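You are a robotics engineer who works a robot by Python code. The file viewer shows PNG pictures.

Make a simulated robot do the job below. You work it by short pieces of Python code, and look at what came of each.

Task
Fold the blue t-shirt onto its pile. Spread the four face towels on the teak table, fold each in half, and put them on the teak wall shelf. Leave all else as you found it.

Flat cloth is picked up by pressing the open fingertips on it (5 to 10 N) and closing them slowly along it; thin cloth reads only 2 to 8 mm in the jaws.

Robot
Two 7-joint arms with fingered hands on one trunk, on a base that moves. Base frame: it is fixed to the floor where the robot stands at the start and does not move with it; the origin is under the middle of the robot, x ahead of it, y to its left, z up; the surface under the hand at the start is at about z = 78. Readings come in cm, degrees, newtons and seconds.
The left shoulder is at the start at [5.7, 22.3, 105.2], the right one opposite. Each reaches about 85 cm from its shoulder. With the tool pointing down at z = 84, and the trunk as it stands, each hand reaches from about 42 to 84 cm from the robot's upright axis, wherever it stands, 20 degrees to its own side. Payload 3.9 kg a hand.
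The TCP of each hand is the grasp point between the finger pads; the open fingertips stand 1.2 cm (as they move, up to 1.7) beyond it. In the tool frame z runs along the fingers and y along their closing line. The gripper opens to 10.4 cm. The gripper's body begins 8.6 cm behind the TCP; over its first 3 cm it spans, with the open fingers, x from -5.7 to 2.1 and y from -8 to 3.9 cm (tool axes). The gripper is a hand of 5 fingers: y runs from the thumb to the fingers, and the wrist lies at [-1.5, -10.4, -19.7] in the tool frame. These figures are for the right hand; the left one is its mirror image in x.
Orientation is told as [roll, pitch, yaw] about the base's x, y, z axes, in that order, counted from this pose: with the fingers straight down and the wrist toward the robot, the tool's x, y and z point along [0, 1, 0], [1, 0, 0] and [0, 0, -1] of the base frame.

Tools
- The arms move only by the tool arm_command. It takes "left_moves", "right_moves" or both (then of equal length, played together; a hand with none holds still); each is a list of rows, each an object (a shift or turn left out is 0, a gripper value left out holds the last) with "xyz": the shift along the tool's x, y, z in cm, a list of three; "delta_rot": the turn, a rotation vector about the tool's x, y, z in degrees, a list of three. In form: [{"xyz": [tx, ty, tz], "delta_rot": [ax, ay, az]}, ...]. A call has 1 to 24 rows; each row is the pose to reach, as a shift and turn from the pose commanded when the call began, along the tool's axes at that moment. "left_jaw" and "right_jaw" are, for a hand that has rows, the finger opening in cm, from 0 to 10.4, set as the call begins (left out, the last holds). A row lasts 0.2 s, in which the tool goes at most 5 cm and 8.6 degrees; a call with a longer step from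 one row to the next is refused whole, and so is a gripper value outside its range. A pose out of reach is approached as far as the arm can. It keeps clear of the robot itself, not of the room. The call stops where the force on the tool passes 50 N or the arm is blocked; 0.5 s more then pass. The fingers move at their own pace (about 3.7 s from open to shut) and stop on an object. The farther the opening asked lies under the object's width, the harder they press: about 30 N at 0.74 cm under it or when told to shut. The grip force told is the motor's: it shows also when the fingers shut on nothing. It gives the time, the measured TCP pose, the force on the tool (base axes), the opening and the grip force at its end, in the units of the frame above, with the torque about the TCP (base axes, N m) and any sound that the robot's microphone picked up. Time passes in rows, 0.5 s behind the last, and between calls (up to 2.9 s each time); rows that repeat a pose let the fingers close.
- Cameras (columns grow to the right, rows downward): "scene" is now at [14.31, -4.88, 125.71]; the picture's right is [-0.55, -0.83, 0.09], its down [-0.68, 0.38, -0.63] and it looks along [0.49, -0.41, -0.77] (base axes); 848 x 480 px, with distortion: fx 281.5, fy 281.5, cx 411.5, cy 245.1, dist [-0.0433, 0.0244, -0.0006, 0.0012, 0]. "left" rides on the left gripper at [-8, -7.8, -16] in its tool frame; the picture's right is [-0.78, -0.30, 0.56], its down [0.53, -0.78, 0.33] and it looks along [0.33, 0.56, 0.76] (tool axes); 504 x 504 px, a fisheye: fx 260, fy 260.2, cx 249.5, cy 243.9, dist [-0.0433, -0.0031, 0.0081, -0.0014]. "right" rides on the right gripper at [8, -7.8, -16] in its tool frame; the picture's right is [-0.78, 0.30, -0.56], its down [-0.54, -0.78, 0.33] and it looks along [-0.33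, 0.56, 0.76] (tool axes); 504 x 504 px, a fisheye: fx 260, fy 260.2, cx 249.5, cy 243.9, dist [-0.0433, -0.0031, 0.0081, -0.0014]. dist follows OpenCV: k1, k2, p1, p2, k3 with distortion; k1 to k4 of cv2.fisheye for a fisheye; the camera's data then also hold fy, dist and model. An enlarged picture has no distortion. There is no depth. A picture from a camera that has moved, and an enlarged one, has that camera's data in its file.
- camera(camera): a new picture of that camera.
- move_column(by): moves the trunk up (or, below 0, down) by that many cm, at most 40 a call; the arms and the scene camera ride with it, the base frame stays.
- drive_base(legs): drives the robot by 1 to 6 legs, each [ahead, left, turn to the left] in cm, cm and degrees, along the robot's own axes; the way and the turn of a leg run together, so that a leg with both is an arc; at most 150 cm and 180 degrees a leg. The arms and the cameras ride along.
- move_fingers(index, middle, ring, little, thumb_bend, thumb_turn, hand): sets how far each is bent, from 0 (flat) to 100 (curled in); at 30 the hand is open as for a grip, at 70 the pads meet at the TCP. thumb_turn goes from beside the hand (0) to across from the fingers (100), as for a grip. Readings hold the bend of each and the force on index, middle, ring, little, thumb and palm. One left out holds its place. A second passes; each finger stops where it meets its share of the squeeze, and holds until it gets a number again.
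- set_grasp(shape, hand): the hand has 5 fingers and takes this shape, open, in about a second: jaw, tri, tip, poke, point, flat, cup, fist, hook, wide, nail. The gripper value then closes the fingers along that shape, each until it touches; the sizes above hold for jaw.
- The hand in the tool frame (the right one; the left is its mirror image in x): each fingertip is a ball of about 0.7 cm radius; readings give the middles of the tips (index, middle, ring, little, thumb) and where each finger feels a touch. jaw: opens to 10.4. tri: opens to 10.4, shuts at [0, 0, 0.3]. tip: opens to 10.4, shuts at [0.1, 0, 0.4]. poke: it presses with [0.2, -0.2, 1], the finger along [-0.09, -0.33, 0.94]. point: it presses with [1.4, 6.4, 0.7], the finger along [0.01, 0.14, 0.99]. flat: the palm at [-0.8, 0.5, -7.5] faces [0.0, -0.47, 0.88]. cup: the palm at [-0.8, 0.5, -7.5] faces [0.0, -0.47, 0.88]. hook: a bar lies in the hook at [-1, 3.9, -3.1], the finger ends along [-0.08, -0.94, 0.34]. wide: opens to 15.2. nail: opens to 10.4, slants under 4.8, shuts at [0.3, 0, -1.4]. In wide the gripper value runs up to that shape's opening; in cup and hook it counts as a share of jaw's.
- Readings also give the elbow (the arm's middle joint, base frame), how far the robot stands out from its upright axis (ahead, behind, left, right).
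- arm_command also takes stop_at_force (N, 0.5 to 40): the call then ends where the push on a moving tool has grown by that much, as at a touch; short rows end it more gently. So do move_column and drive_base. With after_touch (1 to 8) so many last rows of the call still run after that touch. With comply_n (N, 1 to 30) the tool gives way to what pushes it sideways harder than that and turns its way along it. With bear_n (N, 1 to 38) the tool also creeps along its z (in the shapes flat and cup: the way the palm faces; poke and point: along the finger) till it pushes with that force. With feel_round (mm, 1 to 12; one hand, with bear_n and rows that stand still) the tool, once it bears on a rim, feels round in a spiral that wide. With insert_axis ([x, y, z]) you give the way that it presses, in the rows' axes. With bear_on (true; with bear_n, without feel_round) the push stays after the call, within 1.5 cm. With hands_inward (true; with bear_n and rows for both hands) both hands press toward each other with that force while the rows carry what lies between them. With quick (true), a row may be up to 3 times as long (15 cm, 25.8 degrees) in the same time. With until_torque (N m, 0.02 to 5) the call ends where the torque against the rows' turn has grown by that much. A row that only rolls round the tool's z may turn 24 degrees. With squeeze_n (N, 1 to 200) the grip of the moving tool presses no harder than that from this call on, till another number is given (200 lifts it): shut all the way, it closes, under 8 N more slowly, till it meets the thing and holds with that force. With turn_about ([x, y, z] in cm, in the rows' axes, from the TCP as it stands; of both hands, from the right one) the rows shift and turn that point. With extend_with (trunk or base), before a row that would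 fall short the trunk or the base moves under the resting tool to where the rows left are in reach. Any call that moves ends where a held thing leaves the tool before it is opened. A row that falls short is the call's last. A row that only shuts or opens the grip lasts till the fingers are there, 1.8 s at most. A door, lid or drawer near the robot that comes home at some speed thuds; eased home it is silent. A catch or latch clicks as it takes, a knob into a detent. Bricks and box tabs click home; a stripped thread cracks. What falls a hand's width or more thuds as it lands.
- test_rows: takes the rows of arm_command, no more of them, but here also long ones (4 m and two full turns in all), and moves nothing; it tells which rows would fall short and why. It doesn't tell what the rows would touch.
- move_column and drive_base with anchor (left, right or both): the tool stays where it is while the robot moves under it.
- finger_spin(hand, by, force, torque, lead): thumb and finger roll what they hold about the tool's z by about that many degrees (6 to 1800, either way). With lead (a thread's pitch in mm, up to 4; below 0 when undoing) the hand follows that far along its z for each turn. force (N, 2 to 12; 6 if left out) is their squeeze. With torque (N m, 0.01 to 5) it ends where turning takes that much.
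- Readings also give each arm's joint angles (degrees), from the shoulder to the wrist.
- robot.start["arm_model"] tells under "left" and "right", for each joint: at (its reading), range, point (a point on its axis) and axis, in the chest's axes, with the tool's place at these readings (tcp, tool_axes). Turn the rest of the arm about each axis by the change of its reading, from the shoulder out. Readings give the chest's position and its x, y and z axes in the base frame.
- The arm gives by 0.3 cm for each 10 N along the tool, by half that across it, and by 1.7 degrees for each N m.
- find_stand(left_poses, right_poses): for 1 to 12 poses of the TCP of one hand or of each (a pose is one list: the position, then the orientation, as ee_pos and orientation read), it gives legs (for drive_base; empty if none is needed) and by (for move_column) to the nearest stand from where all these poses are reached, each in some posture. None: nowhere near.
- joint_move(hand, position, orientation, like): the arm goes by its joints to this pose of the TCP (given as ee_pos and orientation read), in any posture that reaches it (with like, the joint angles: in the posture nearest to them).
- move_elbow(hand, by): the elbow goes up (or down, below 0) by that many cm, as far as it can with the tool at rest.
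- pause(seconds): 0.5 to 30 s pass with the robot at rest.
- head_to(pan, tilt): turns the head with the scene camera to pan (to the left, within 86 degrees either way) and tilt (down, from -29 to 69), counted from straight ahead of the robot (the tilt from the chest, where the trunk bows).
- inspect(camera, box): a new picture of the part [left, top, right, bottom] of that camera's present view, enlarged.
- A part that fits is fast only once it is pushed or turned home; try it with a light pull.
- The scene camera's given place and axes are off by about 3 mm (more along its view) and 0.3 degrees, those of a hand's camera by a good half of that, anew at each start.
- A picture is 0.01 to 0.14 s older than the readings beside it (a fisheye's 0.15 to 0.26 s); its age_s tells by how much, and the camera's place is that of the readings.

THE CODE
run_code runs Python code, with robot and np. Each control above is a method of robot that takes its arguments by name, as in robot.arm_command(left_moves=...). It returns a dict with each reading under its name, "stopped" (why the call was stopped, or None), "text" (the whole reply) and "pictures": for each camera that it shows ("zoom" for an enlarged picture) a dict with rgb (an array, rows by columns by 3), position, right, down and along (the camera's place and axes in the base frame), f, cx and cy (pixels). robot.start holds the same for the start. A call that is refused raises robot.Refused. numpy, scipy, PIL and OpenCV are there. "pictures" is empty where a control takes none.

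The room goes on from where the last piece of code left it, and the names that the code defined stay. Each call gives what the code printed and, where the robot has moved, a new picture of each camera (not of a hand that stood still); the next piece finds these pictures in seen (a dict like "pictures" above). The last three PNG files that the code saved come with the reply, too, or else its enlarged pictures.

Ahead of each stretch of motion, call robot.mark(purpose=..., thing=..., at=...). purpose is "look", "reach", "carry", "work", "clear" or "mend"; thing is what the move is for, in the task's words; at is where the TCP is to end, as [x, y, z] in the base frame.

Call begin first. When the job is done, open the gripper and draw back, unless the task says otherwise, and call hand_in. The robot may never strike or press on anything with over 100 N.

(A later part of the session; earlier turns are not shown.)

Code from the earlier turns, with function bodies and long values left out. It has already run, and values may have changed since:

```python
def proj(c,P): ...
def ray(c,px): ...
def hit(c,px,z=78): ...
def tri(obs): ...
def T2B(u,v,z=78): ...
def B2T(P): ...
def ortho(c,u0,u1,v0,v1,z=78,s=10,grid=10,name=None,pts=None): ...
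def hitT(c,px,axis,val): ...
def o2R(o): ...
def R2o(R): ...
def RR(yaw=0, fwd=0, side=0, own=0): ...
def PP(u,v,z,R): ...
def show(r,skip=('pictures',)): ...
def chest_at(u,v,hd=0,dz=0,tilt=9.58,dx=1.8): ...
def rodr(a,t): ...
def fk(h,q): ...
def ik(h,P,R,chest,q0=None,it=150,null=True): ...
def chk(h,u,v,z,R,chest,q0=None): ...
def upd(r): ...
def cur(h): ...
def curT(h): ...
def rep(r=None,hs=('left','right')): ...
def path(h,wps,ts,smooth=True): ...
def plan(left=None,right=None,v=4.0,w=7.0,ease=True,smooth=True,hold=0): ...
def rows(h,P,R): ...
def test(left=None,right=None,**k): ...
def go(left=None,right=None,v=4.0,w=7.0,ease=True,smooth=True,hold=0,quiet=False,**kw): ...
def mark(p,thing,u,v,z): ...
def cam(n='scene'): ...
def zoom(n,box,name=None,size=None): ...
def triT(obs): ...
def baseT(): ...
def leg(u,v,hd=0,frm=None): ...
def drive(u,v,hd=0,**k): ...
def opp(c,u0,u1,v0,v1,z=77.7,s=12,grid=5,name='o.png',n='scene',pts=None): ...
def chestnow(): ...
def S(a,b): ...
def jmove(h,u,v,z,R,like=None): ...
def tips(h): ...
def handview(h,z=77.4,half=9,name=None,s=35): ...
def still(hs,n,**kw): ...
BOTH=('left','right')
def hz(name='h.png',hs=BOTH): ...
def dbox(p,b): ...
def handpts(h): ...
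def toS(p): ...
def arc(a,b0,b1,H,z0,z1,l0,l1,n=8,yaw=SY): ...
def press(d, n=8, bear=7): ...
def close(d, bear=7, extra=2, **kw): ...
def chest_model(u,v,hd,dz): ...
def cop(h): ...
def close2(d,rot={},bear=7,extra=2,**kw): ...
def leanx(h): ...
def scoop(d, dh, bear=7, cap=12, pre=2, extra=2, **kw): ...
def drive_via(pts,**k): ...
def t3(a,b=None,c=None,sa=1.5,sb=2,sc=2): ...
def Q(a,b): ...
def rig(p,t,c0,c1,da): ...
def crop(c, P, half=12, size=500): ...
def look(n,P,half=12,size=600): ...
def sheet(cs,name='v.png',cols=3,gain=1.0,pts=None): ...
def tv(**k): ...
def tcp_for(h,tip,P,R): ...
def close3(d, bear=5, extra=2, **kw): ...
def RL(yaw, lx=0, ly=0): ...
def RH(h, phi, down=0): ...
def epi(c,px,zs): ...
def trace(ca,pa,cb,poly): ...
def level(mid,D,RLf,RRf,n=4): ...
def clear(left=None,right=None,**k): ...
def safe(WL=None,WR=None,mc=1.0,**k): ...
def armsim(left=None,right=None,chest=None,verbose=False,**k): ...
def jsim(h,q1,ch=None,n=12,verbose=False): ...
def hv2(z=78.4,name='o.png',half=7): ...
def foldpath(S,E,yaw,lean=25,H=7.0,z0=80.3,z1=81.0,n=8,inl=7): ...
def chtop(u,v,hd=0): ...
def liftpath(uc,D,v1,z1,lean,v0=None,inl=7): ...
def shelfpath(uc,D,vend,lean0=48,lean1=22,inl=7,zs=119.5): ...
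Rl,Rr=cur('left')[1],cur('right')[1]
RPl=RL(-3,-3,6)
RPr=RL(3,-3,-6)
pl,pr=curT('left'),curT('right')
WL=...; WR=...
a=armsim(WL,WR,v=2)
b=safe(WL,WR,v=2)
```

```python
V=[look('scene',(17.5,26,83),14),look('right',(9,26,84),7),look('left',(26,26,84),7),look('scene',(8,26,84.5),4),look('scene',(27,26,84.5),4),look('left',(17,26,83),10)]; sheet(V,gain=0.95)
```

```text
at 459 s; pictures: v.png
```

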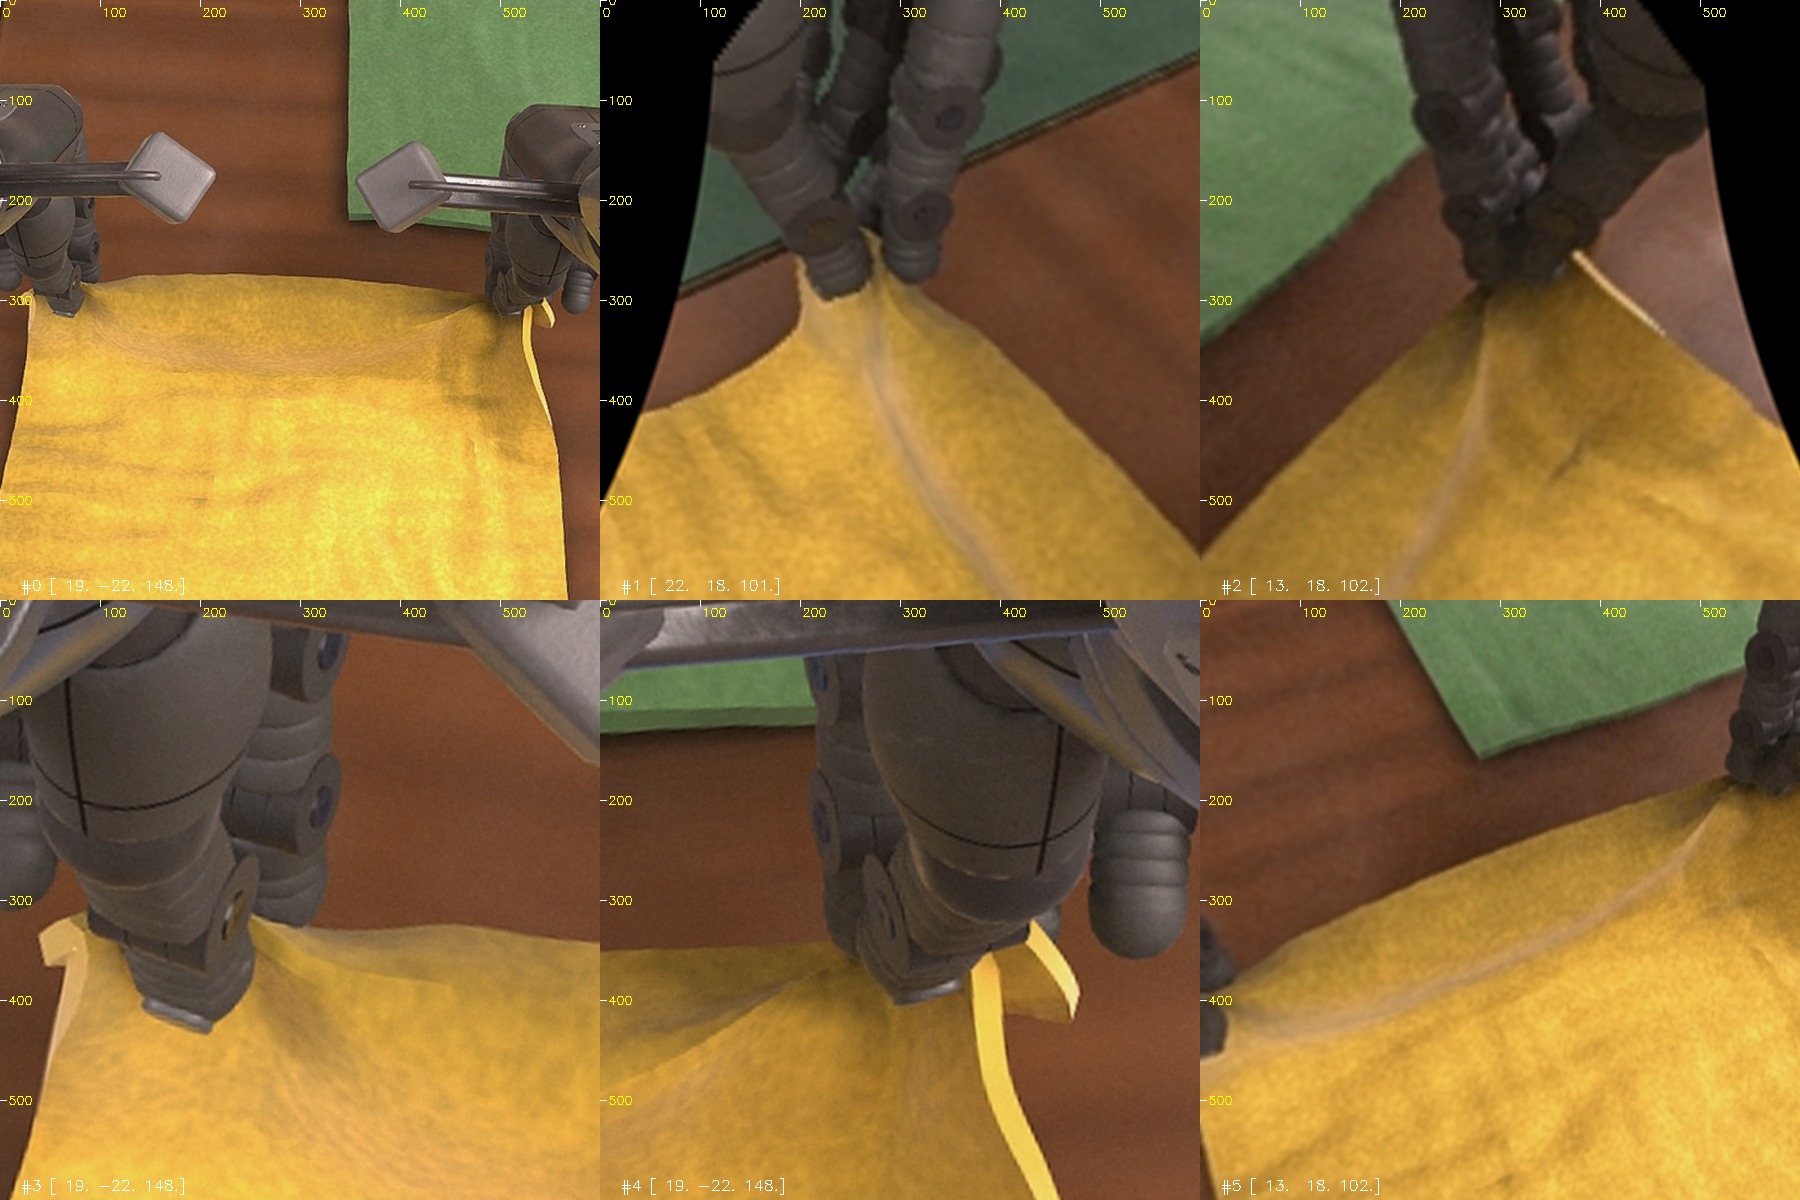

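```python
for w in WL[3:]: w[0]-=0.3
for w in WR[3:]: w[0]+=0.3
r=go(WL[3:],WR[3:],v=2)
hz('h.png'); c=cam(); opp(c,-3,37,0,28,z=78.7,s=22)
```

```text
| left joints allow a turn about the tool's z of: [320.0, -130.0]
  | right joints allow a turn about the tool's z of: [50.0, -120.0]
  | stops so far: 1
left T [ 6.55  9.09 80.95] ori [ -6. -25.   1.] F [-0.2, 1.1, -0.1] w 0.0 gf 13.3 ff [0.1, 0.0, 0.0, 0.0, 0.0, 0.1] elb [-24. -15. 105.] q [ 28.  43. -90. 112. -36. -68. 107.]
right T [27.46  9.5  81.02] ori [  6. -25.   1.] F [0.1, 0.3, 0.8] w 0.0 gf 13.7 ff [0.1, 0.0, 0.0, 0.0, 0.0, 0.0] elb [ 55. -27.  98.] q [ -3.  27. -48. 110. -40. -49.  74.]
base [ 18.9 -28.2] -0.2 chest [ 18.9 -31.1 127.5] t 462.2
at 462 s; pictures: scene, right, left, h.png, o.png
```

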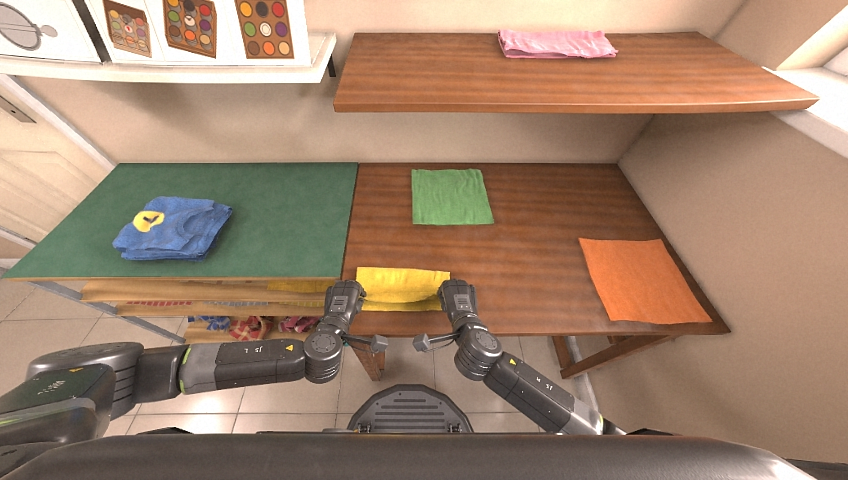

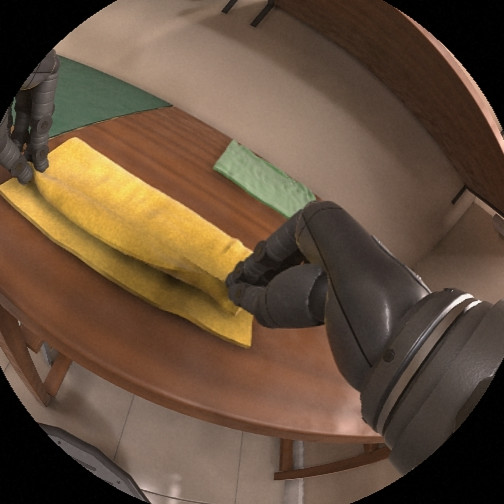

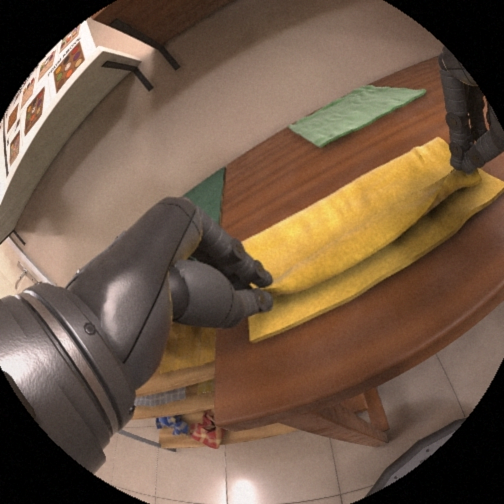

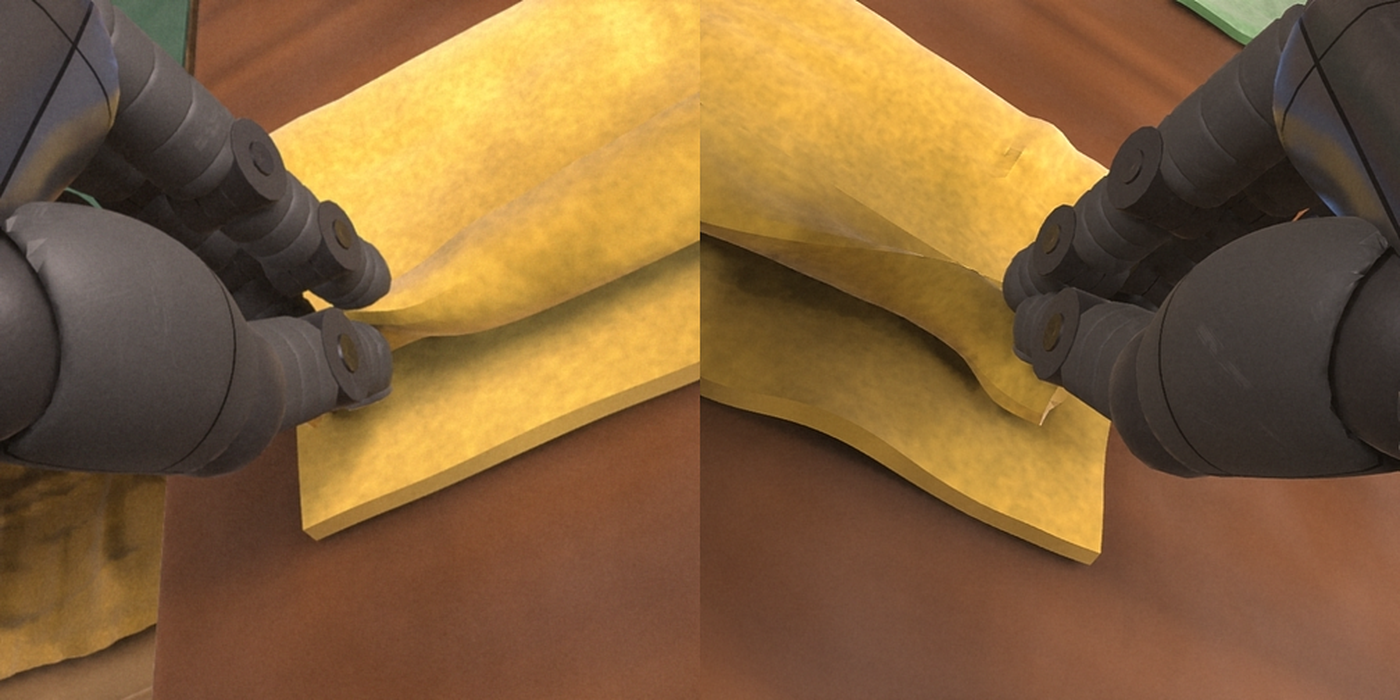

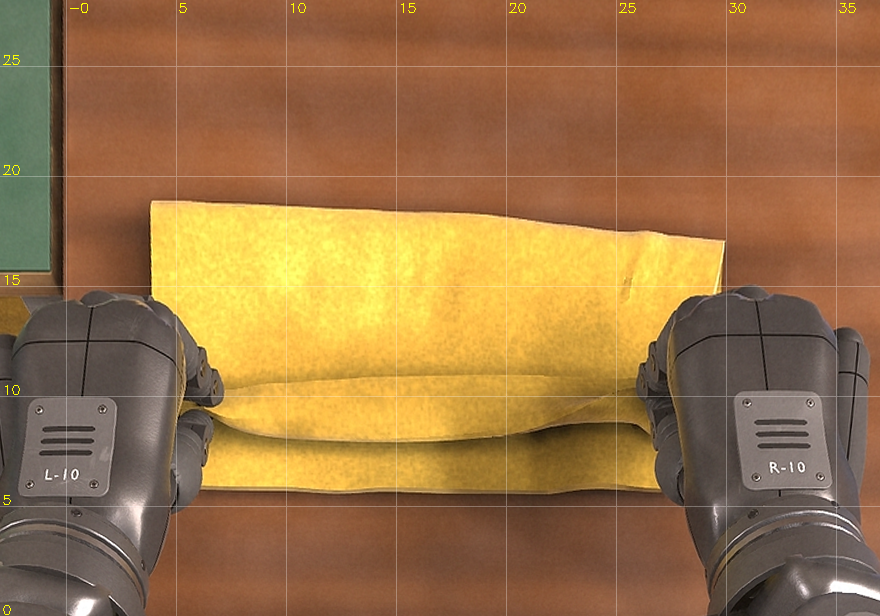

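```python
Rr=cur('right')[1]
go(None,[[27.4,11.3,82.6,Rr],[27.3,12.4,81.2,Rr]],v=1.5)
hz('h.png'); c=cam(); opp(c,-3,37,0,28,z=78.7,s=22)
```

```text
| right joints allow a turn about the tool's z of: [50.0, -120.0]
  | stops so far: 1
right T [27.28 12.46 81.2 ] ori [  6. -25.   1.] F [0.0, 0.7, 0.6] w 0.0 gf 13.3 ff [0.0, 0.0, 0.0, 0.0, 0.0, 0.0] elb [ 54. -25.  97.] q [  2.  26. -49. 106. -36. -49.  73.]
base [ 18.9 -28.2] -0.2 chest [ 18.9 -31.1 127.4] t 463.4
at 464 s; pictures: scene, right, h.png, o.png
```

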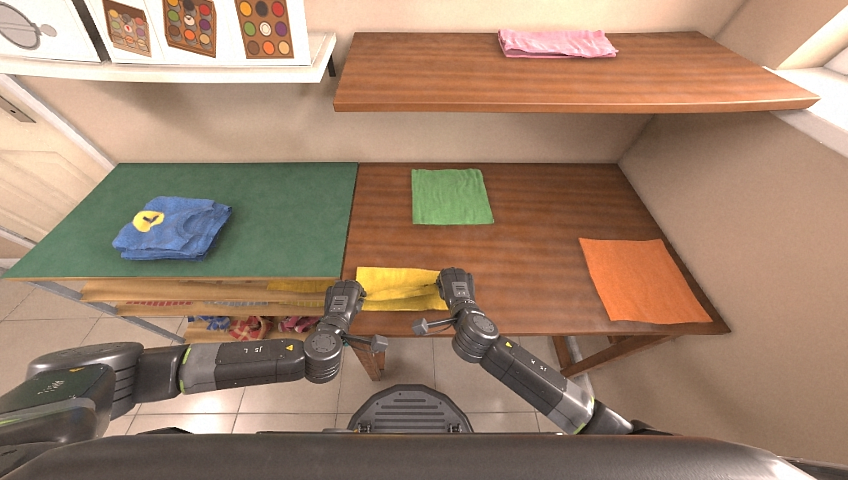

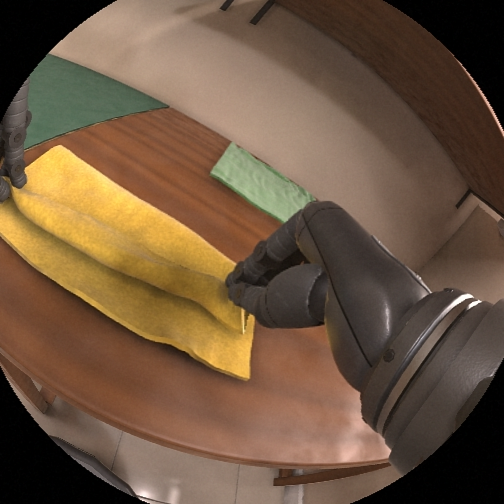

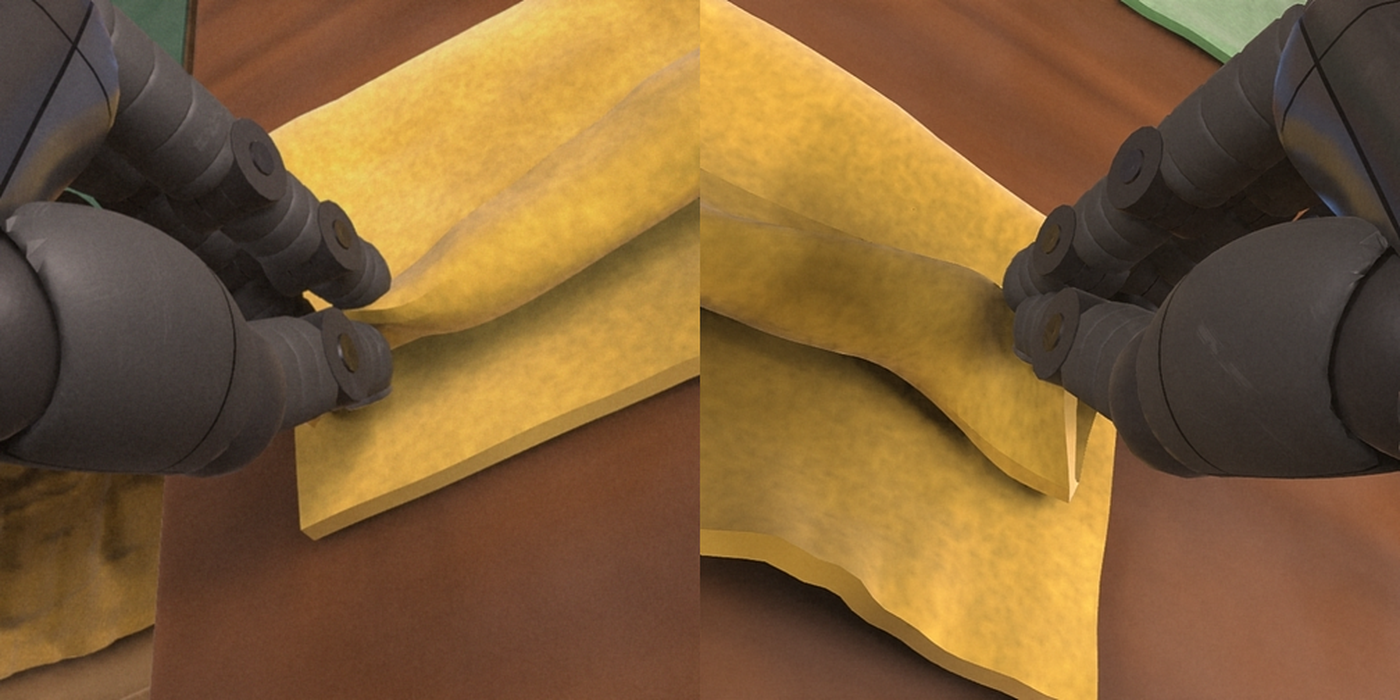

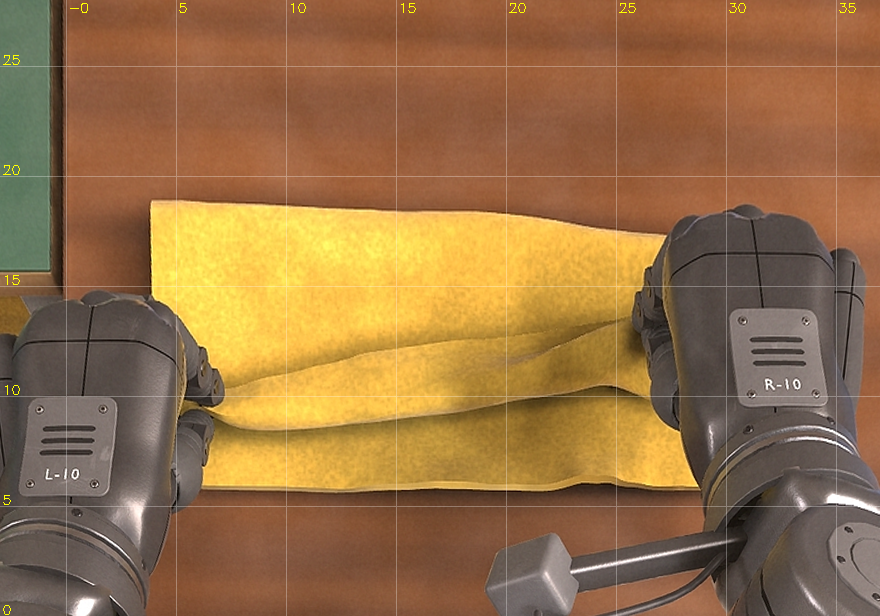

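```python
mark('mend','yellow face towel',27.3,11.5,81.2)
WL=[[6.7,12,84.5,RR(-3,18,7)],[6.8,20.5,86.6,RR(-3,8,7)]]; WR=[[27.3,15,85.3,RR(3,18,-7)],[27.4,22,87,RR(3,8,-7)]]
go(WL,WR,v=2)
hz('h.png'); V=[look('scene',(17.5,20,83),15),look('right',(9,20,83),8),look('left',(26,20,83),8)]; sheet(V,gain=0.95)
```

```text
| left joints allow a turn about the tool's z of: [60.0, -130.0]
  | right joints allow a turn about the tool's z of: [90.0, -210.0]
  | stops so far: 1
left T [ 6.73 20.5  86.55] ori [-7. -8. -2.] F [0.1, 0.6, -0.3] w 0.0 gf 13.6 ff [0.0, 0.1, 0.0, 0.1, 0.0, 0.0] elb [-23.  -6. 112.] q [ 52.  42. -84. 104.  12. -58.  83.]
right T [27.35 22.   86.85] ori [ 7. -8.  2.] F [-0.3, -0.1, 0.2] w 0.0 gf 13.4 ff [0.1, 0.1, 0.0, 0.1, 0.0, 0.0] elb [ 53. -12. 101.] q [ 27.  23. -47. 100.   6. -65.  51.]
base [ 18.9 -28.2] -0.2 chest [ 18.9 -30.9 127.4] t 466.4
at 466 s; pictures: scene, right, left, h.png, v.png
```

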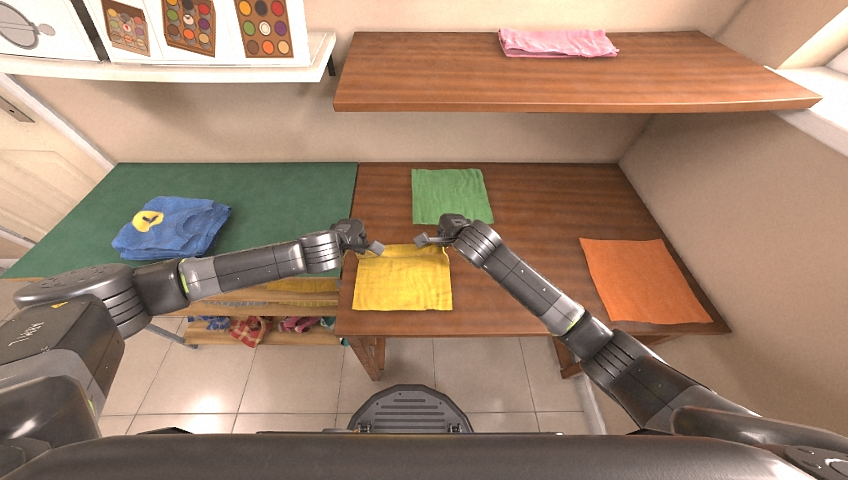

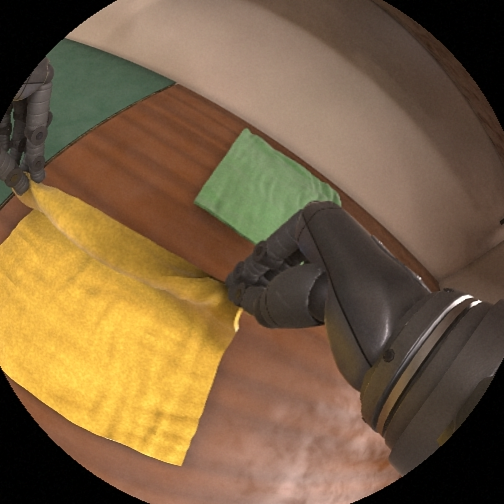

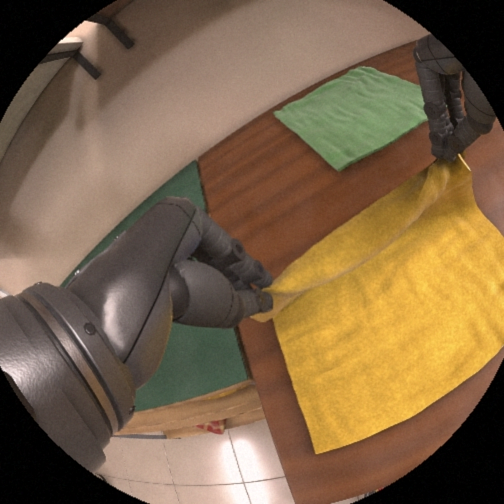

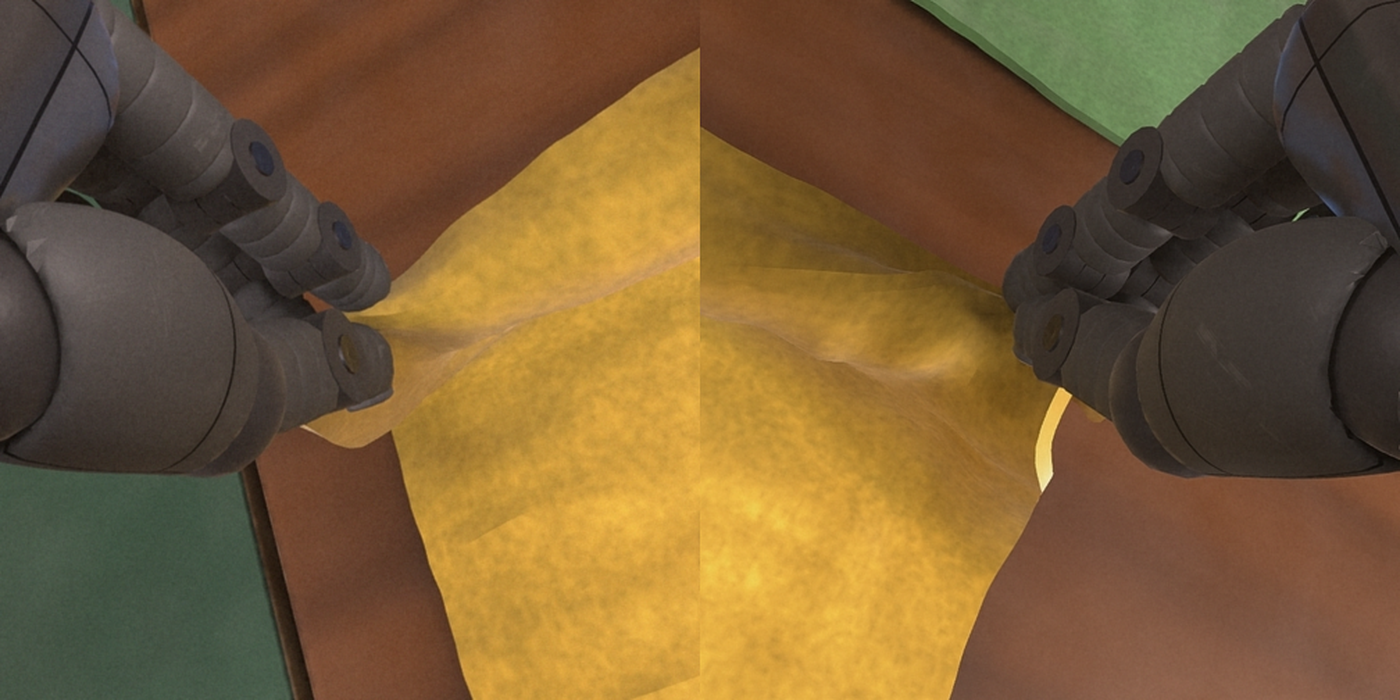

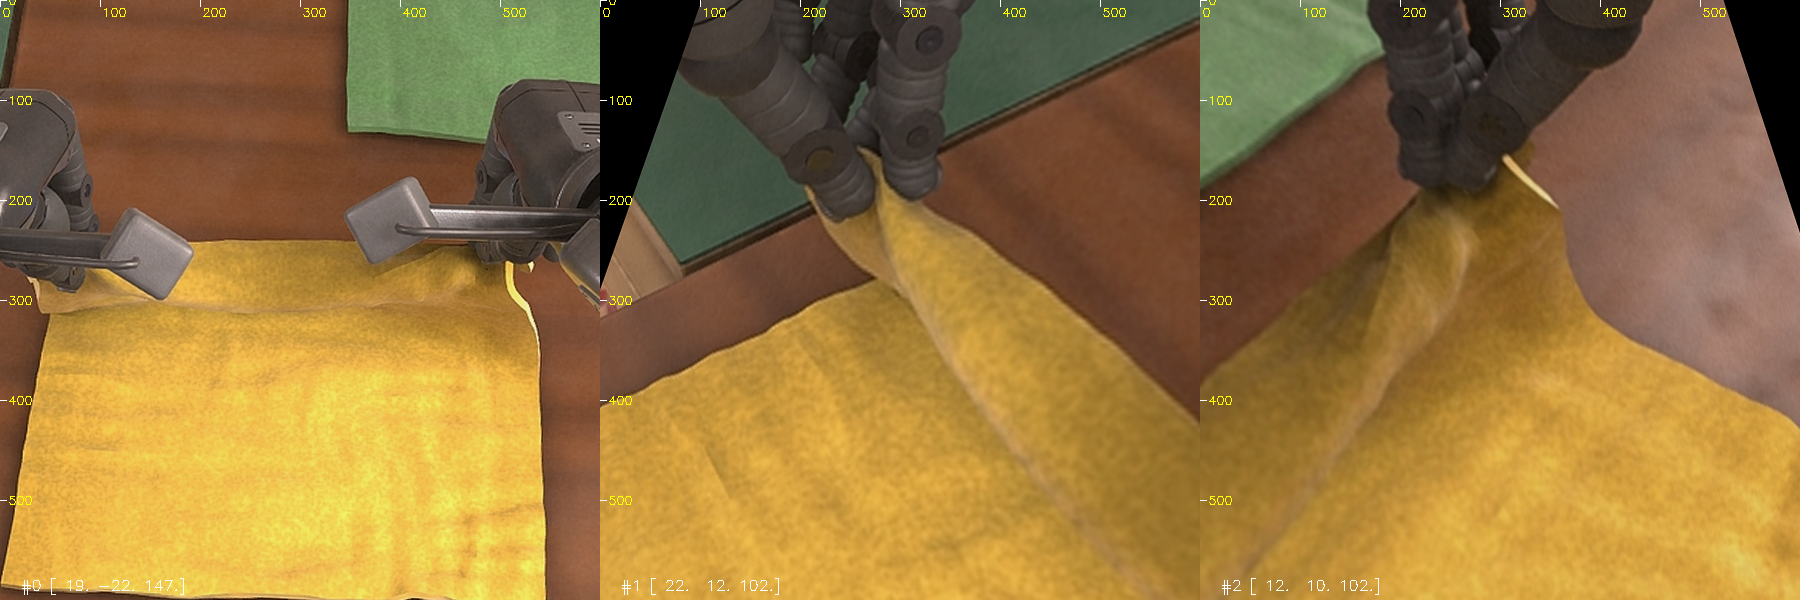

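```python
WL=[[6.7,16.5,85.9,RR(-3,14,7)],[6.6,12.4,84.4,RR(-3,21,7)],[6.6,10.1,82.6,RR(-3,25,7)],[6.6,9.3,81.0,RR(-3,26,7)]]
WR=[[27.4,18.7,85.2,RR(3,17,-7)],[27.4,15.2,83.7,RR(3,25,-7)],[27.3,13.0,82.3,RR(3,29,-7)],[27.3,12.0,81.2,RR(3,30,-7)]]
go(WL,WR,v=1.8)
hz('h.png'); c=cam(); opp(c,-3,37,0,28,z=78.7,s=22); opp(cam('left'),15,35,2,24,z=78.8,s=25,name='o2.png',n='left')
```

```text
| left joints allow a turn about the tool's z of: [320.0, -140.0]
  | right joints allow a turn about the tool's z of: [50.0, -120.0]
  | stops so far: 1
left T [ 6.59  9.26 81.15] ori [ -6. -26.   0.] F [0.3, 0.2, -0.4] w 0.0 gf 13.9 ff [0.1, 0.0, 0.0, 0.0, 0.0, 0.0] elb [-24. -15. 105.] q [ 28.  44. -89. 112. -37. -67. 106.]
right T [27.3  11.93 81.28] ori [  7. -30.  -1.] F [0.3, 0.4, 0.4] w 0.0 gf 12.9 ff [0.0, 0.0, 0.1, 0.0, 0.1, 0.0] elb [ 53. -27.  97.] q [ -3.  23. -46. 105. -48. -46.  78.]
base [ 18.9 -28.2] -0.2 chest [ 18.9 -31.1 127.4] t 469.4
at 469 s; pictures: scene, right, left, h.png, o.png, o2.png
```

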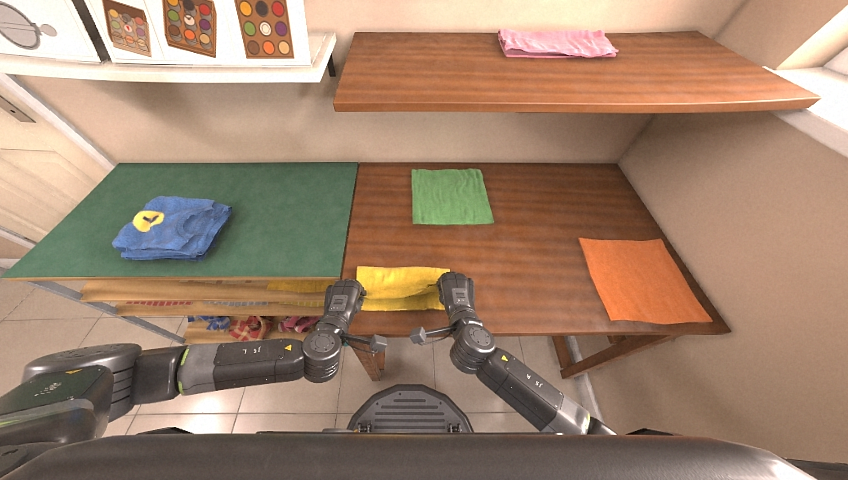

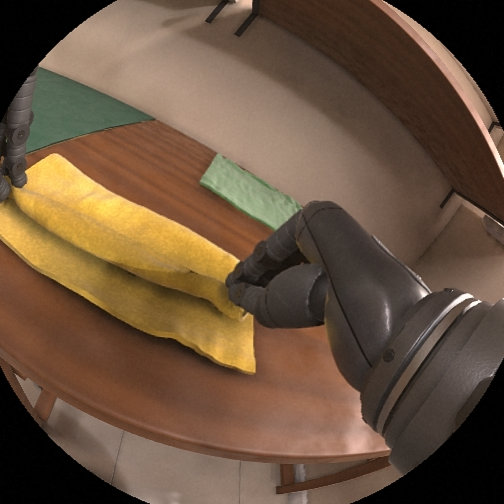

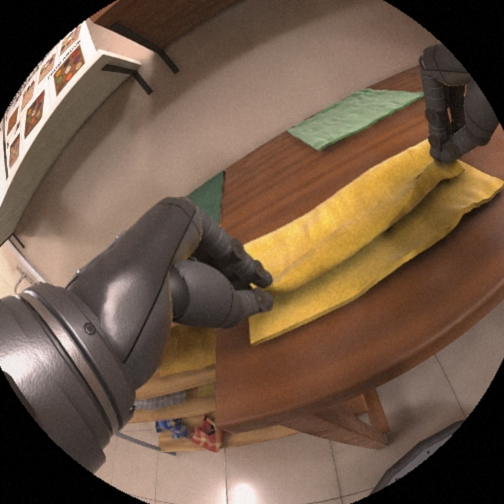

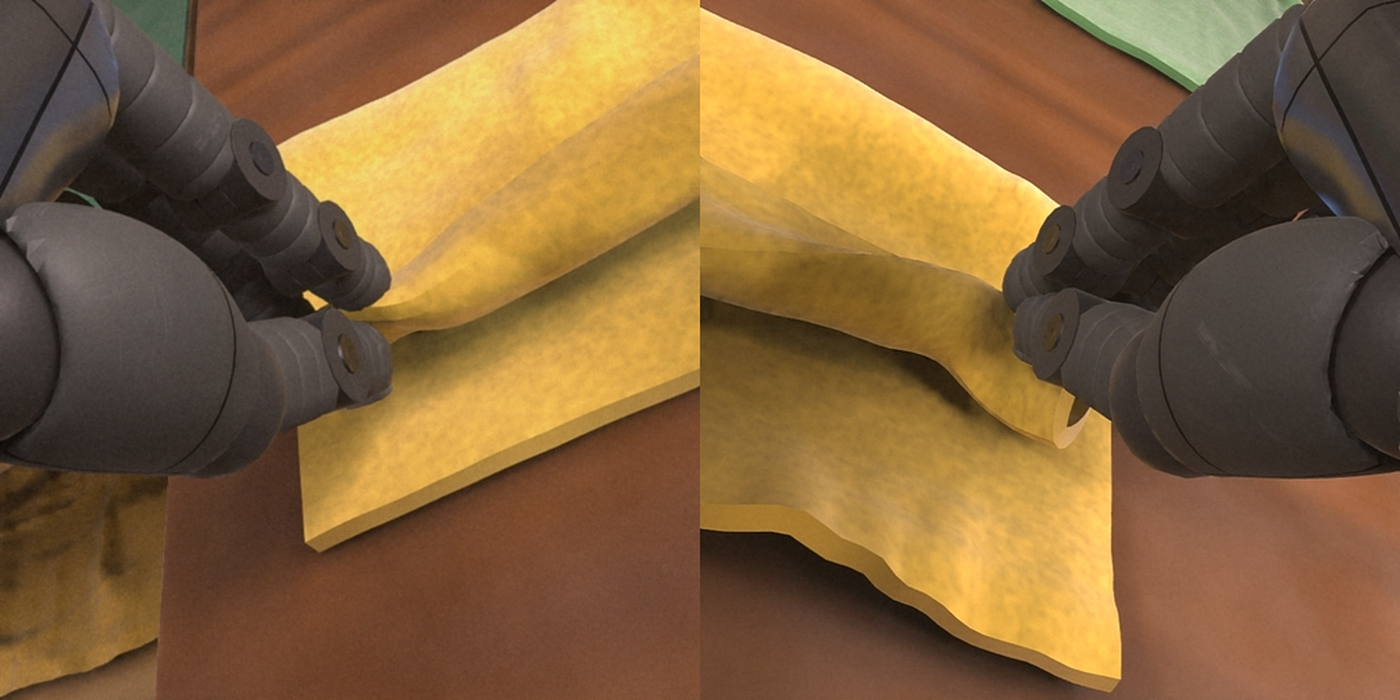

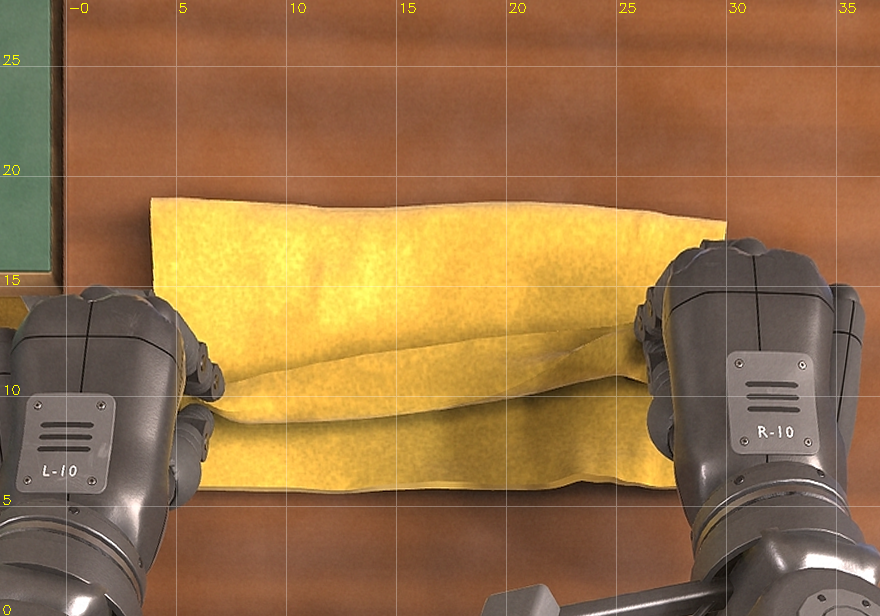

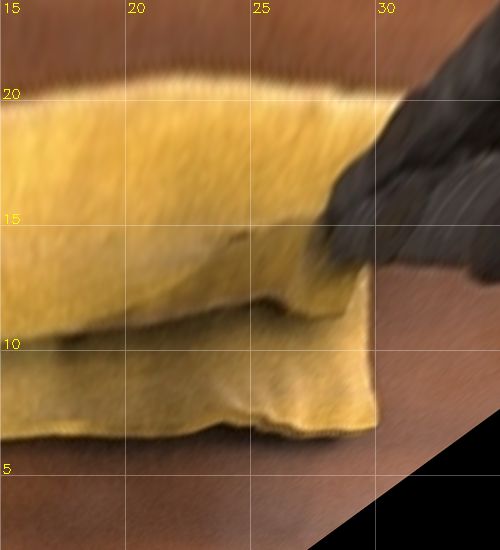

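```python
mark('clear','yellow face towel',27.3,6,82)
still(BOTH,3,left_jaw=2.7,right_jaw=2.7)
hz('h.png'); c=cam(); opp(c,-3,37,0,28,z=78.7,s=22); print(tips('left').round(1)[[0,1,4]],tips('right').round(1)[[0,1,4]])
```

```text
| left joints allow a turn about the tool's z of: [320.0, -140.0]
  | right joints allow a turn about the tool's z of: [50.0, -120.0]
  | stops so far: 1
left T [ 6.57  9.26 81.15] ori [ -6. -26.   0.] F [0.4, 1.1, -0.5] w 2.76 gf 0.1 ff [0.1, 0.0, 0.0, 0.0, 0.1, 0.0] elb [-24. -15. 105.] q [ 28.  44. -89. 112. -37. -67. 106.]
right T [27.33 12.03 81.33] ori [  7. -30.  -1.] F [0.1, -0.3, 0.3] w 2.81 gf 0.0 ff [0.0, 0.0, 0.1, 0.0, 0.1, 0.0] elb [ 53. -27.  97.] q [ -3.  23. -46. 105. -48. -46.  78.]
base [ 18.9 -28.2] -0.2 chest [ 18.9 -31.1 127.4] t 470.7
[[ 7.2 11.3 81.8]
 [ 5.6 11.4 81.6]
 [ 6.6  7.4 80. ]] [[26.7 14.  82.1]
 [28.4 14.1 81.9]
 [27.3 10.2 80. ]]
at 471 s; pictures: scene, right, left, h.png, o.png
```

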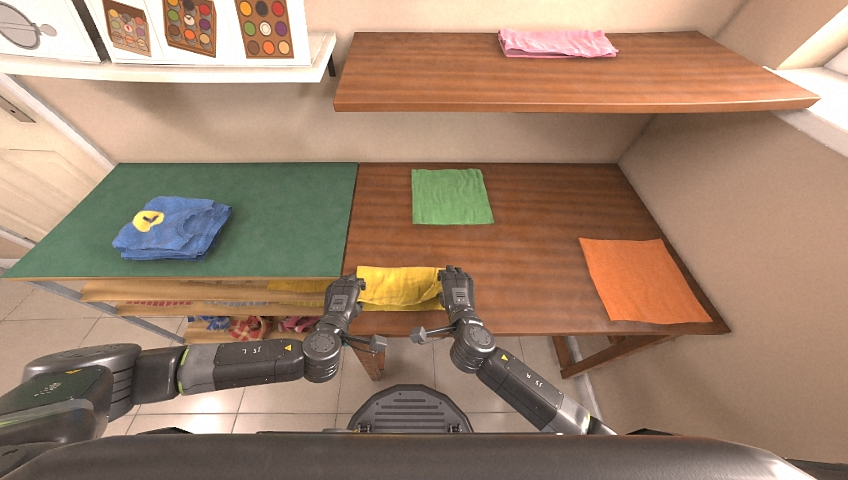

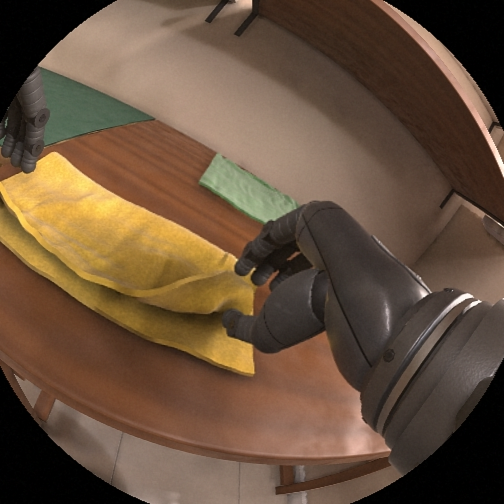

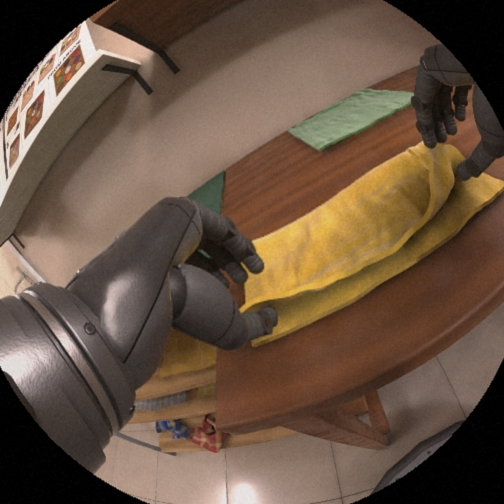

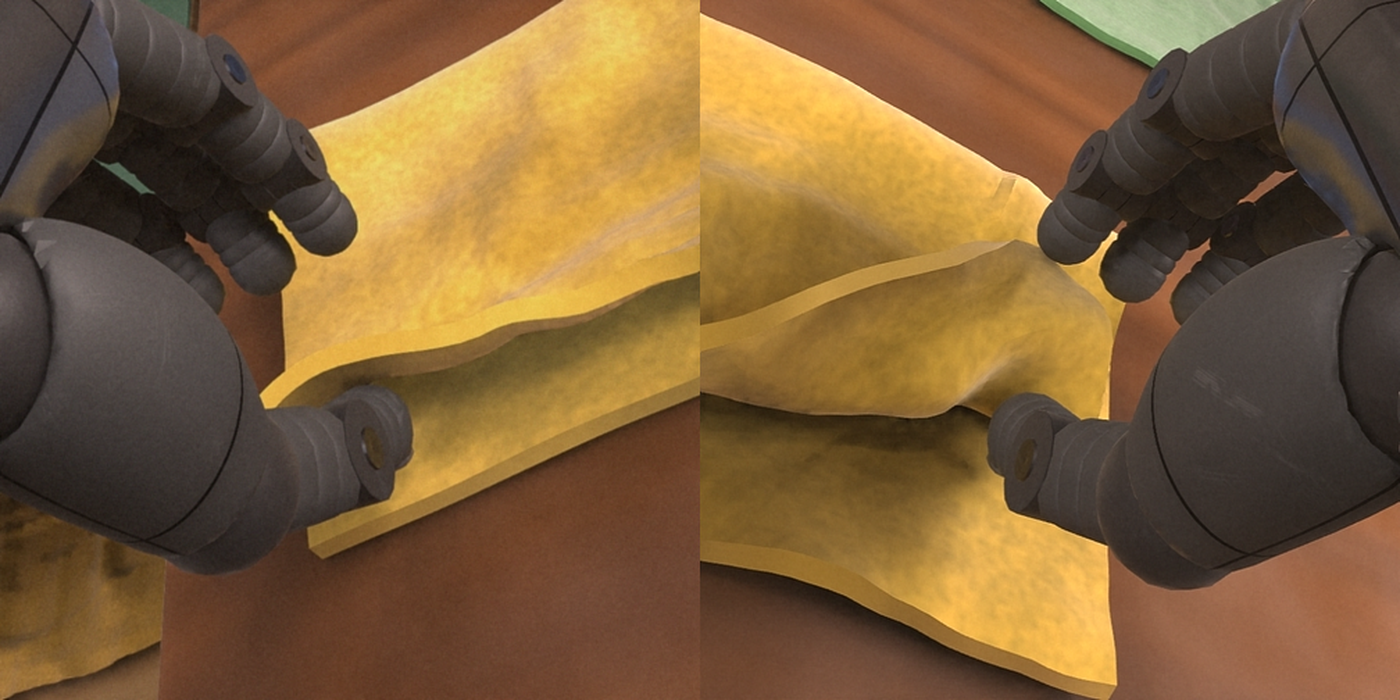

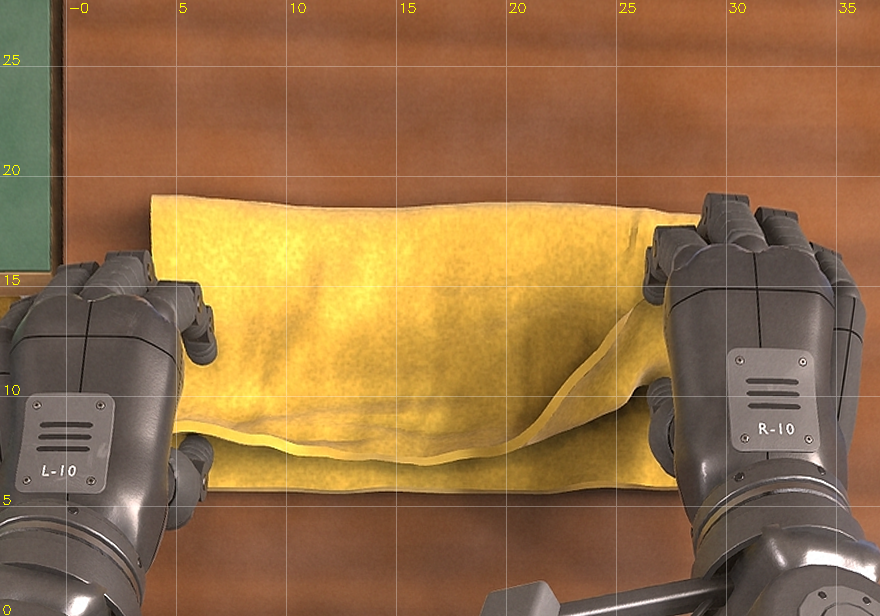

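```python
Rl=cur('left')[1]
RPl=RL(-3,-4,6); RPr=RL(3,-4,-6)
WL=[[6.5,8.3,81.1,Rl],[6.4,5.3,81.1,RR(-3,22,7)],[6.4,5.0,84,RR(-3,16,7)],[6.4,11.5,85,RR(-3,6,6)],[6.4,17.6,83,RPl]]
WR=[[27.3,11.3,80.9,RR(3,16,-7)],[27.4,4.0,80.6,RR(3,10,-7)],[27.4,3.8,84,RR(3,10,-7)],[27.4,11,85,RR(3,4,-6)],[27.4,17.0,83,RPr]]
a=armsim(WL,WR,v=2.2); b=safe(WL,WR,v=2.2); print(a,b)
if a>1.5 and b:
    go(WL[:3],WR[:3],v=2)
    c=cam(); opp(c,-3,37,0,28,z=78.7,s=22,name='o2.png')
```

```text
left arm {} end elb [-23.  -6. 111.] q [ 51.  40. -83. 100.  27. -58.  73.] marg 44
right arm {} end elb [ 52. -14. 100.] q [ 23.  21. -44.  99.  13. -72.  45.] marg 43
left {}
right {}
N 16 ['every row is in reach']
15.1 True
  | left joints allow a turn about the tool's z of: [330.0, -100.0]
  | right joints allow a turn about the tool's z of: [50.0, -90.0]
  | stops so far: 1
left T [ 6.44  4.97 83.9 ] ori [ -7. -17.  -1.] F [0.4, 0.9, 0.0] w 2.76 gf 0.0 ff [0.0, 0.1, 0.0, 0.1, 0.0, 0.0] elb [-26. -15. 107.] q [ 30.  48. -89. 124. -24. -71.  98.]
right T [27.36  3.8  84.  ] ori [  7. -10.   2.] F [-0.3, -0.3, 0.0] w 2.78 gf 0.0 ff [0.0, 0.0, 0.1, 0.0, 0.0, 0.0] elb [ 56. -27.  98.] q [ -2.  30. -50. 124. -19. -67.  61.]
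base [ 18.9 -28.2] -0.2 chest [ 18.9 -31.1 127.5] t 473.1
at 473 s; pictures: scene, right, left, o2.png
```

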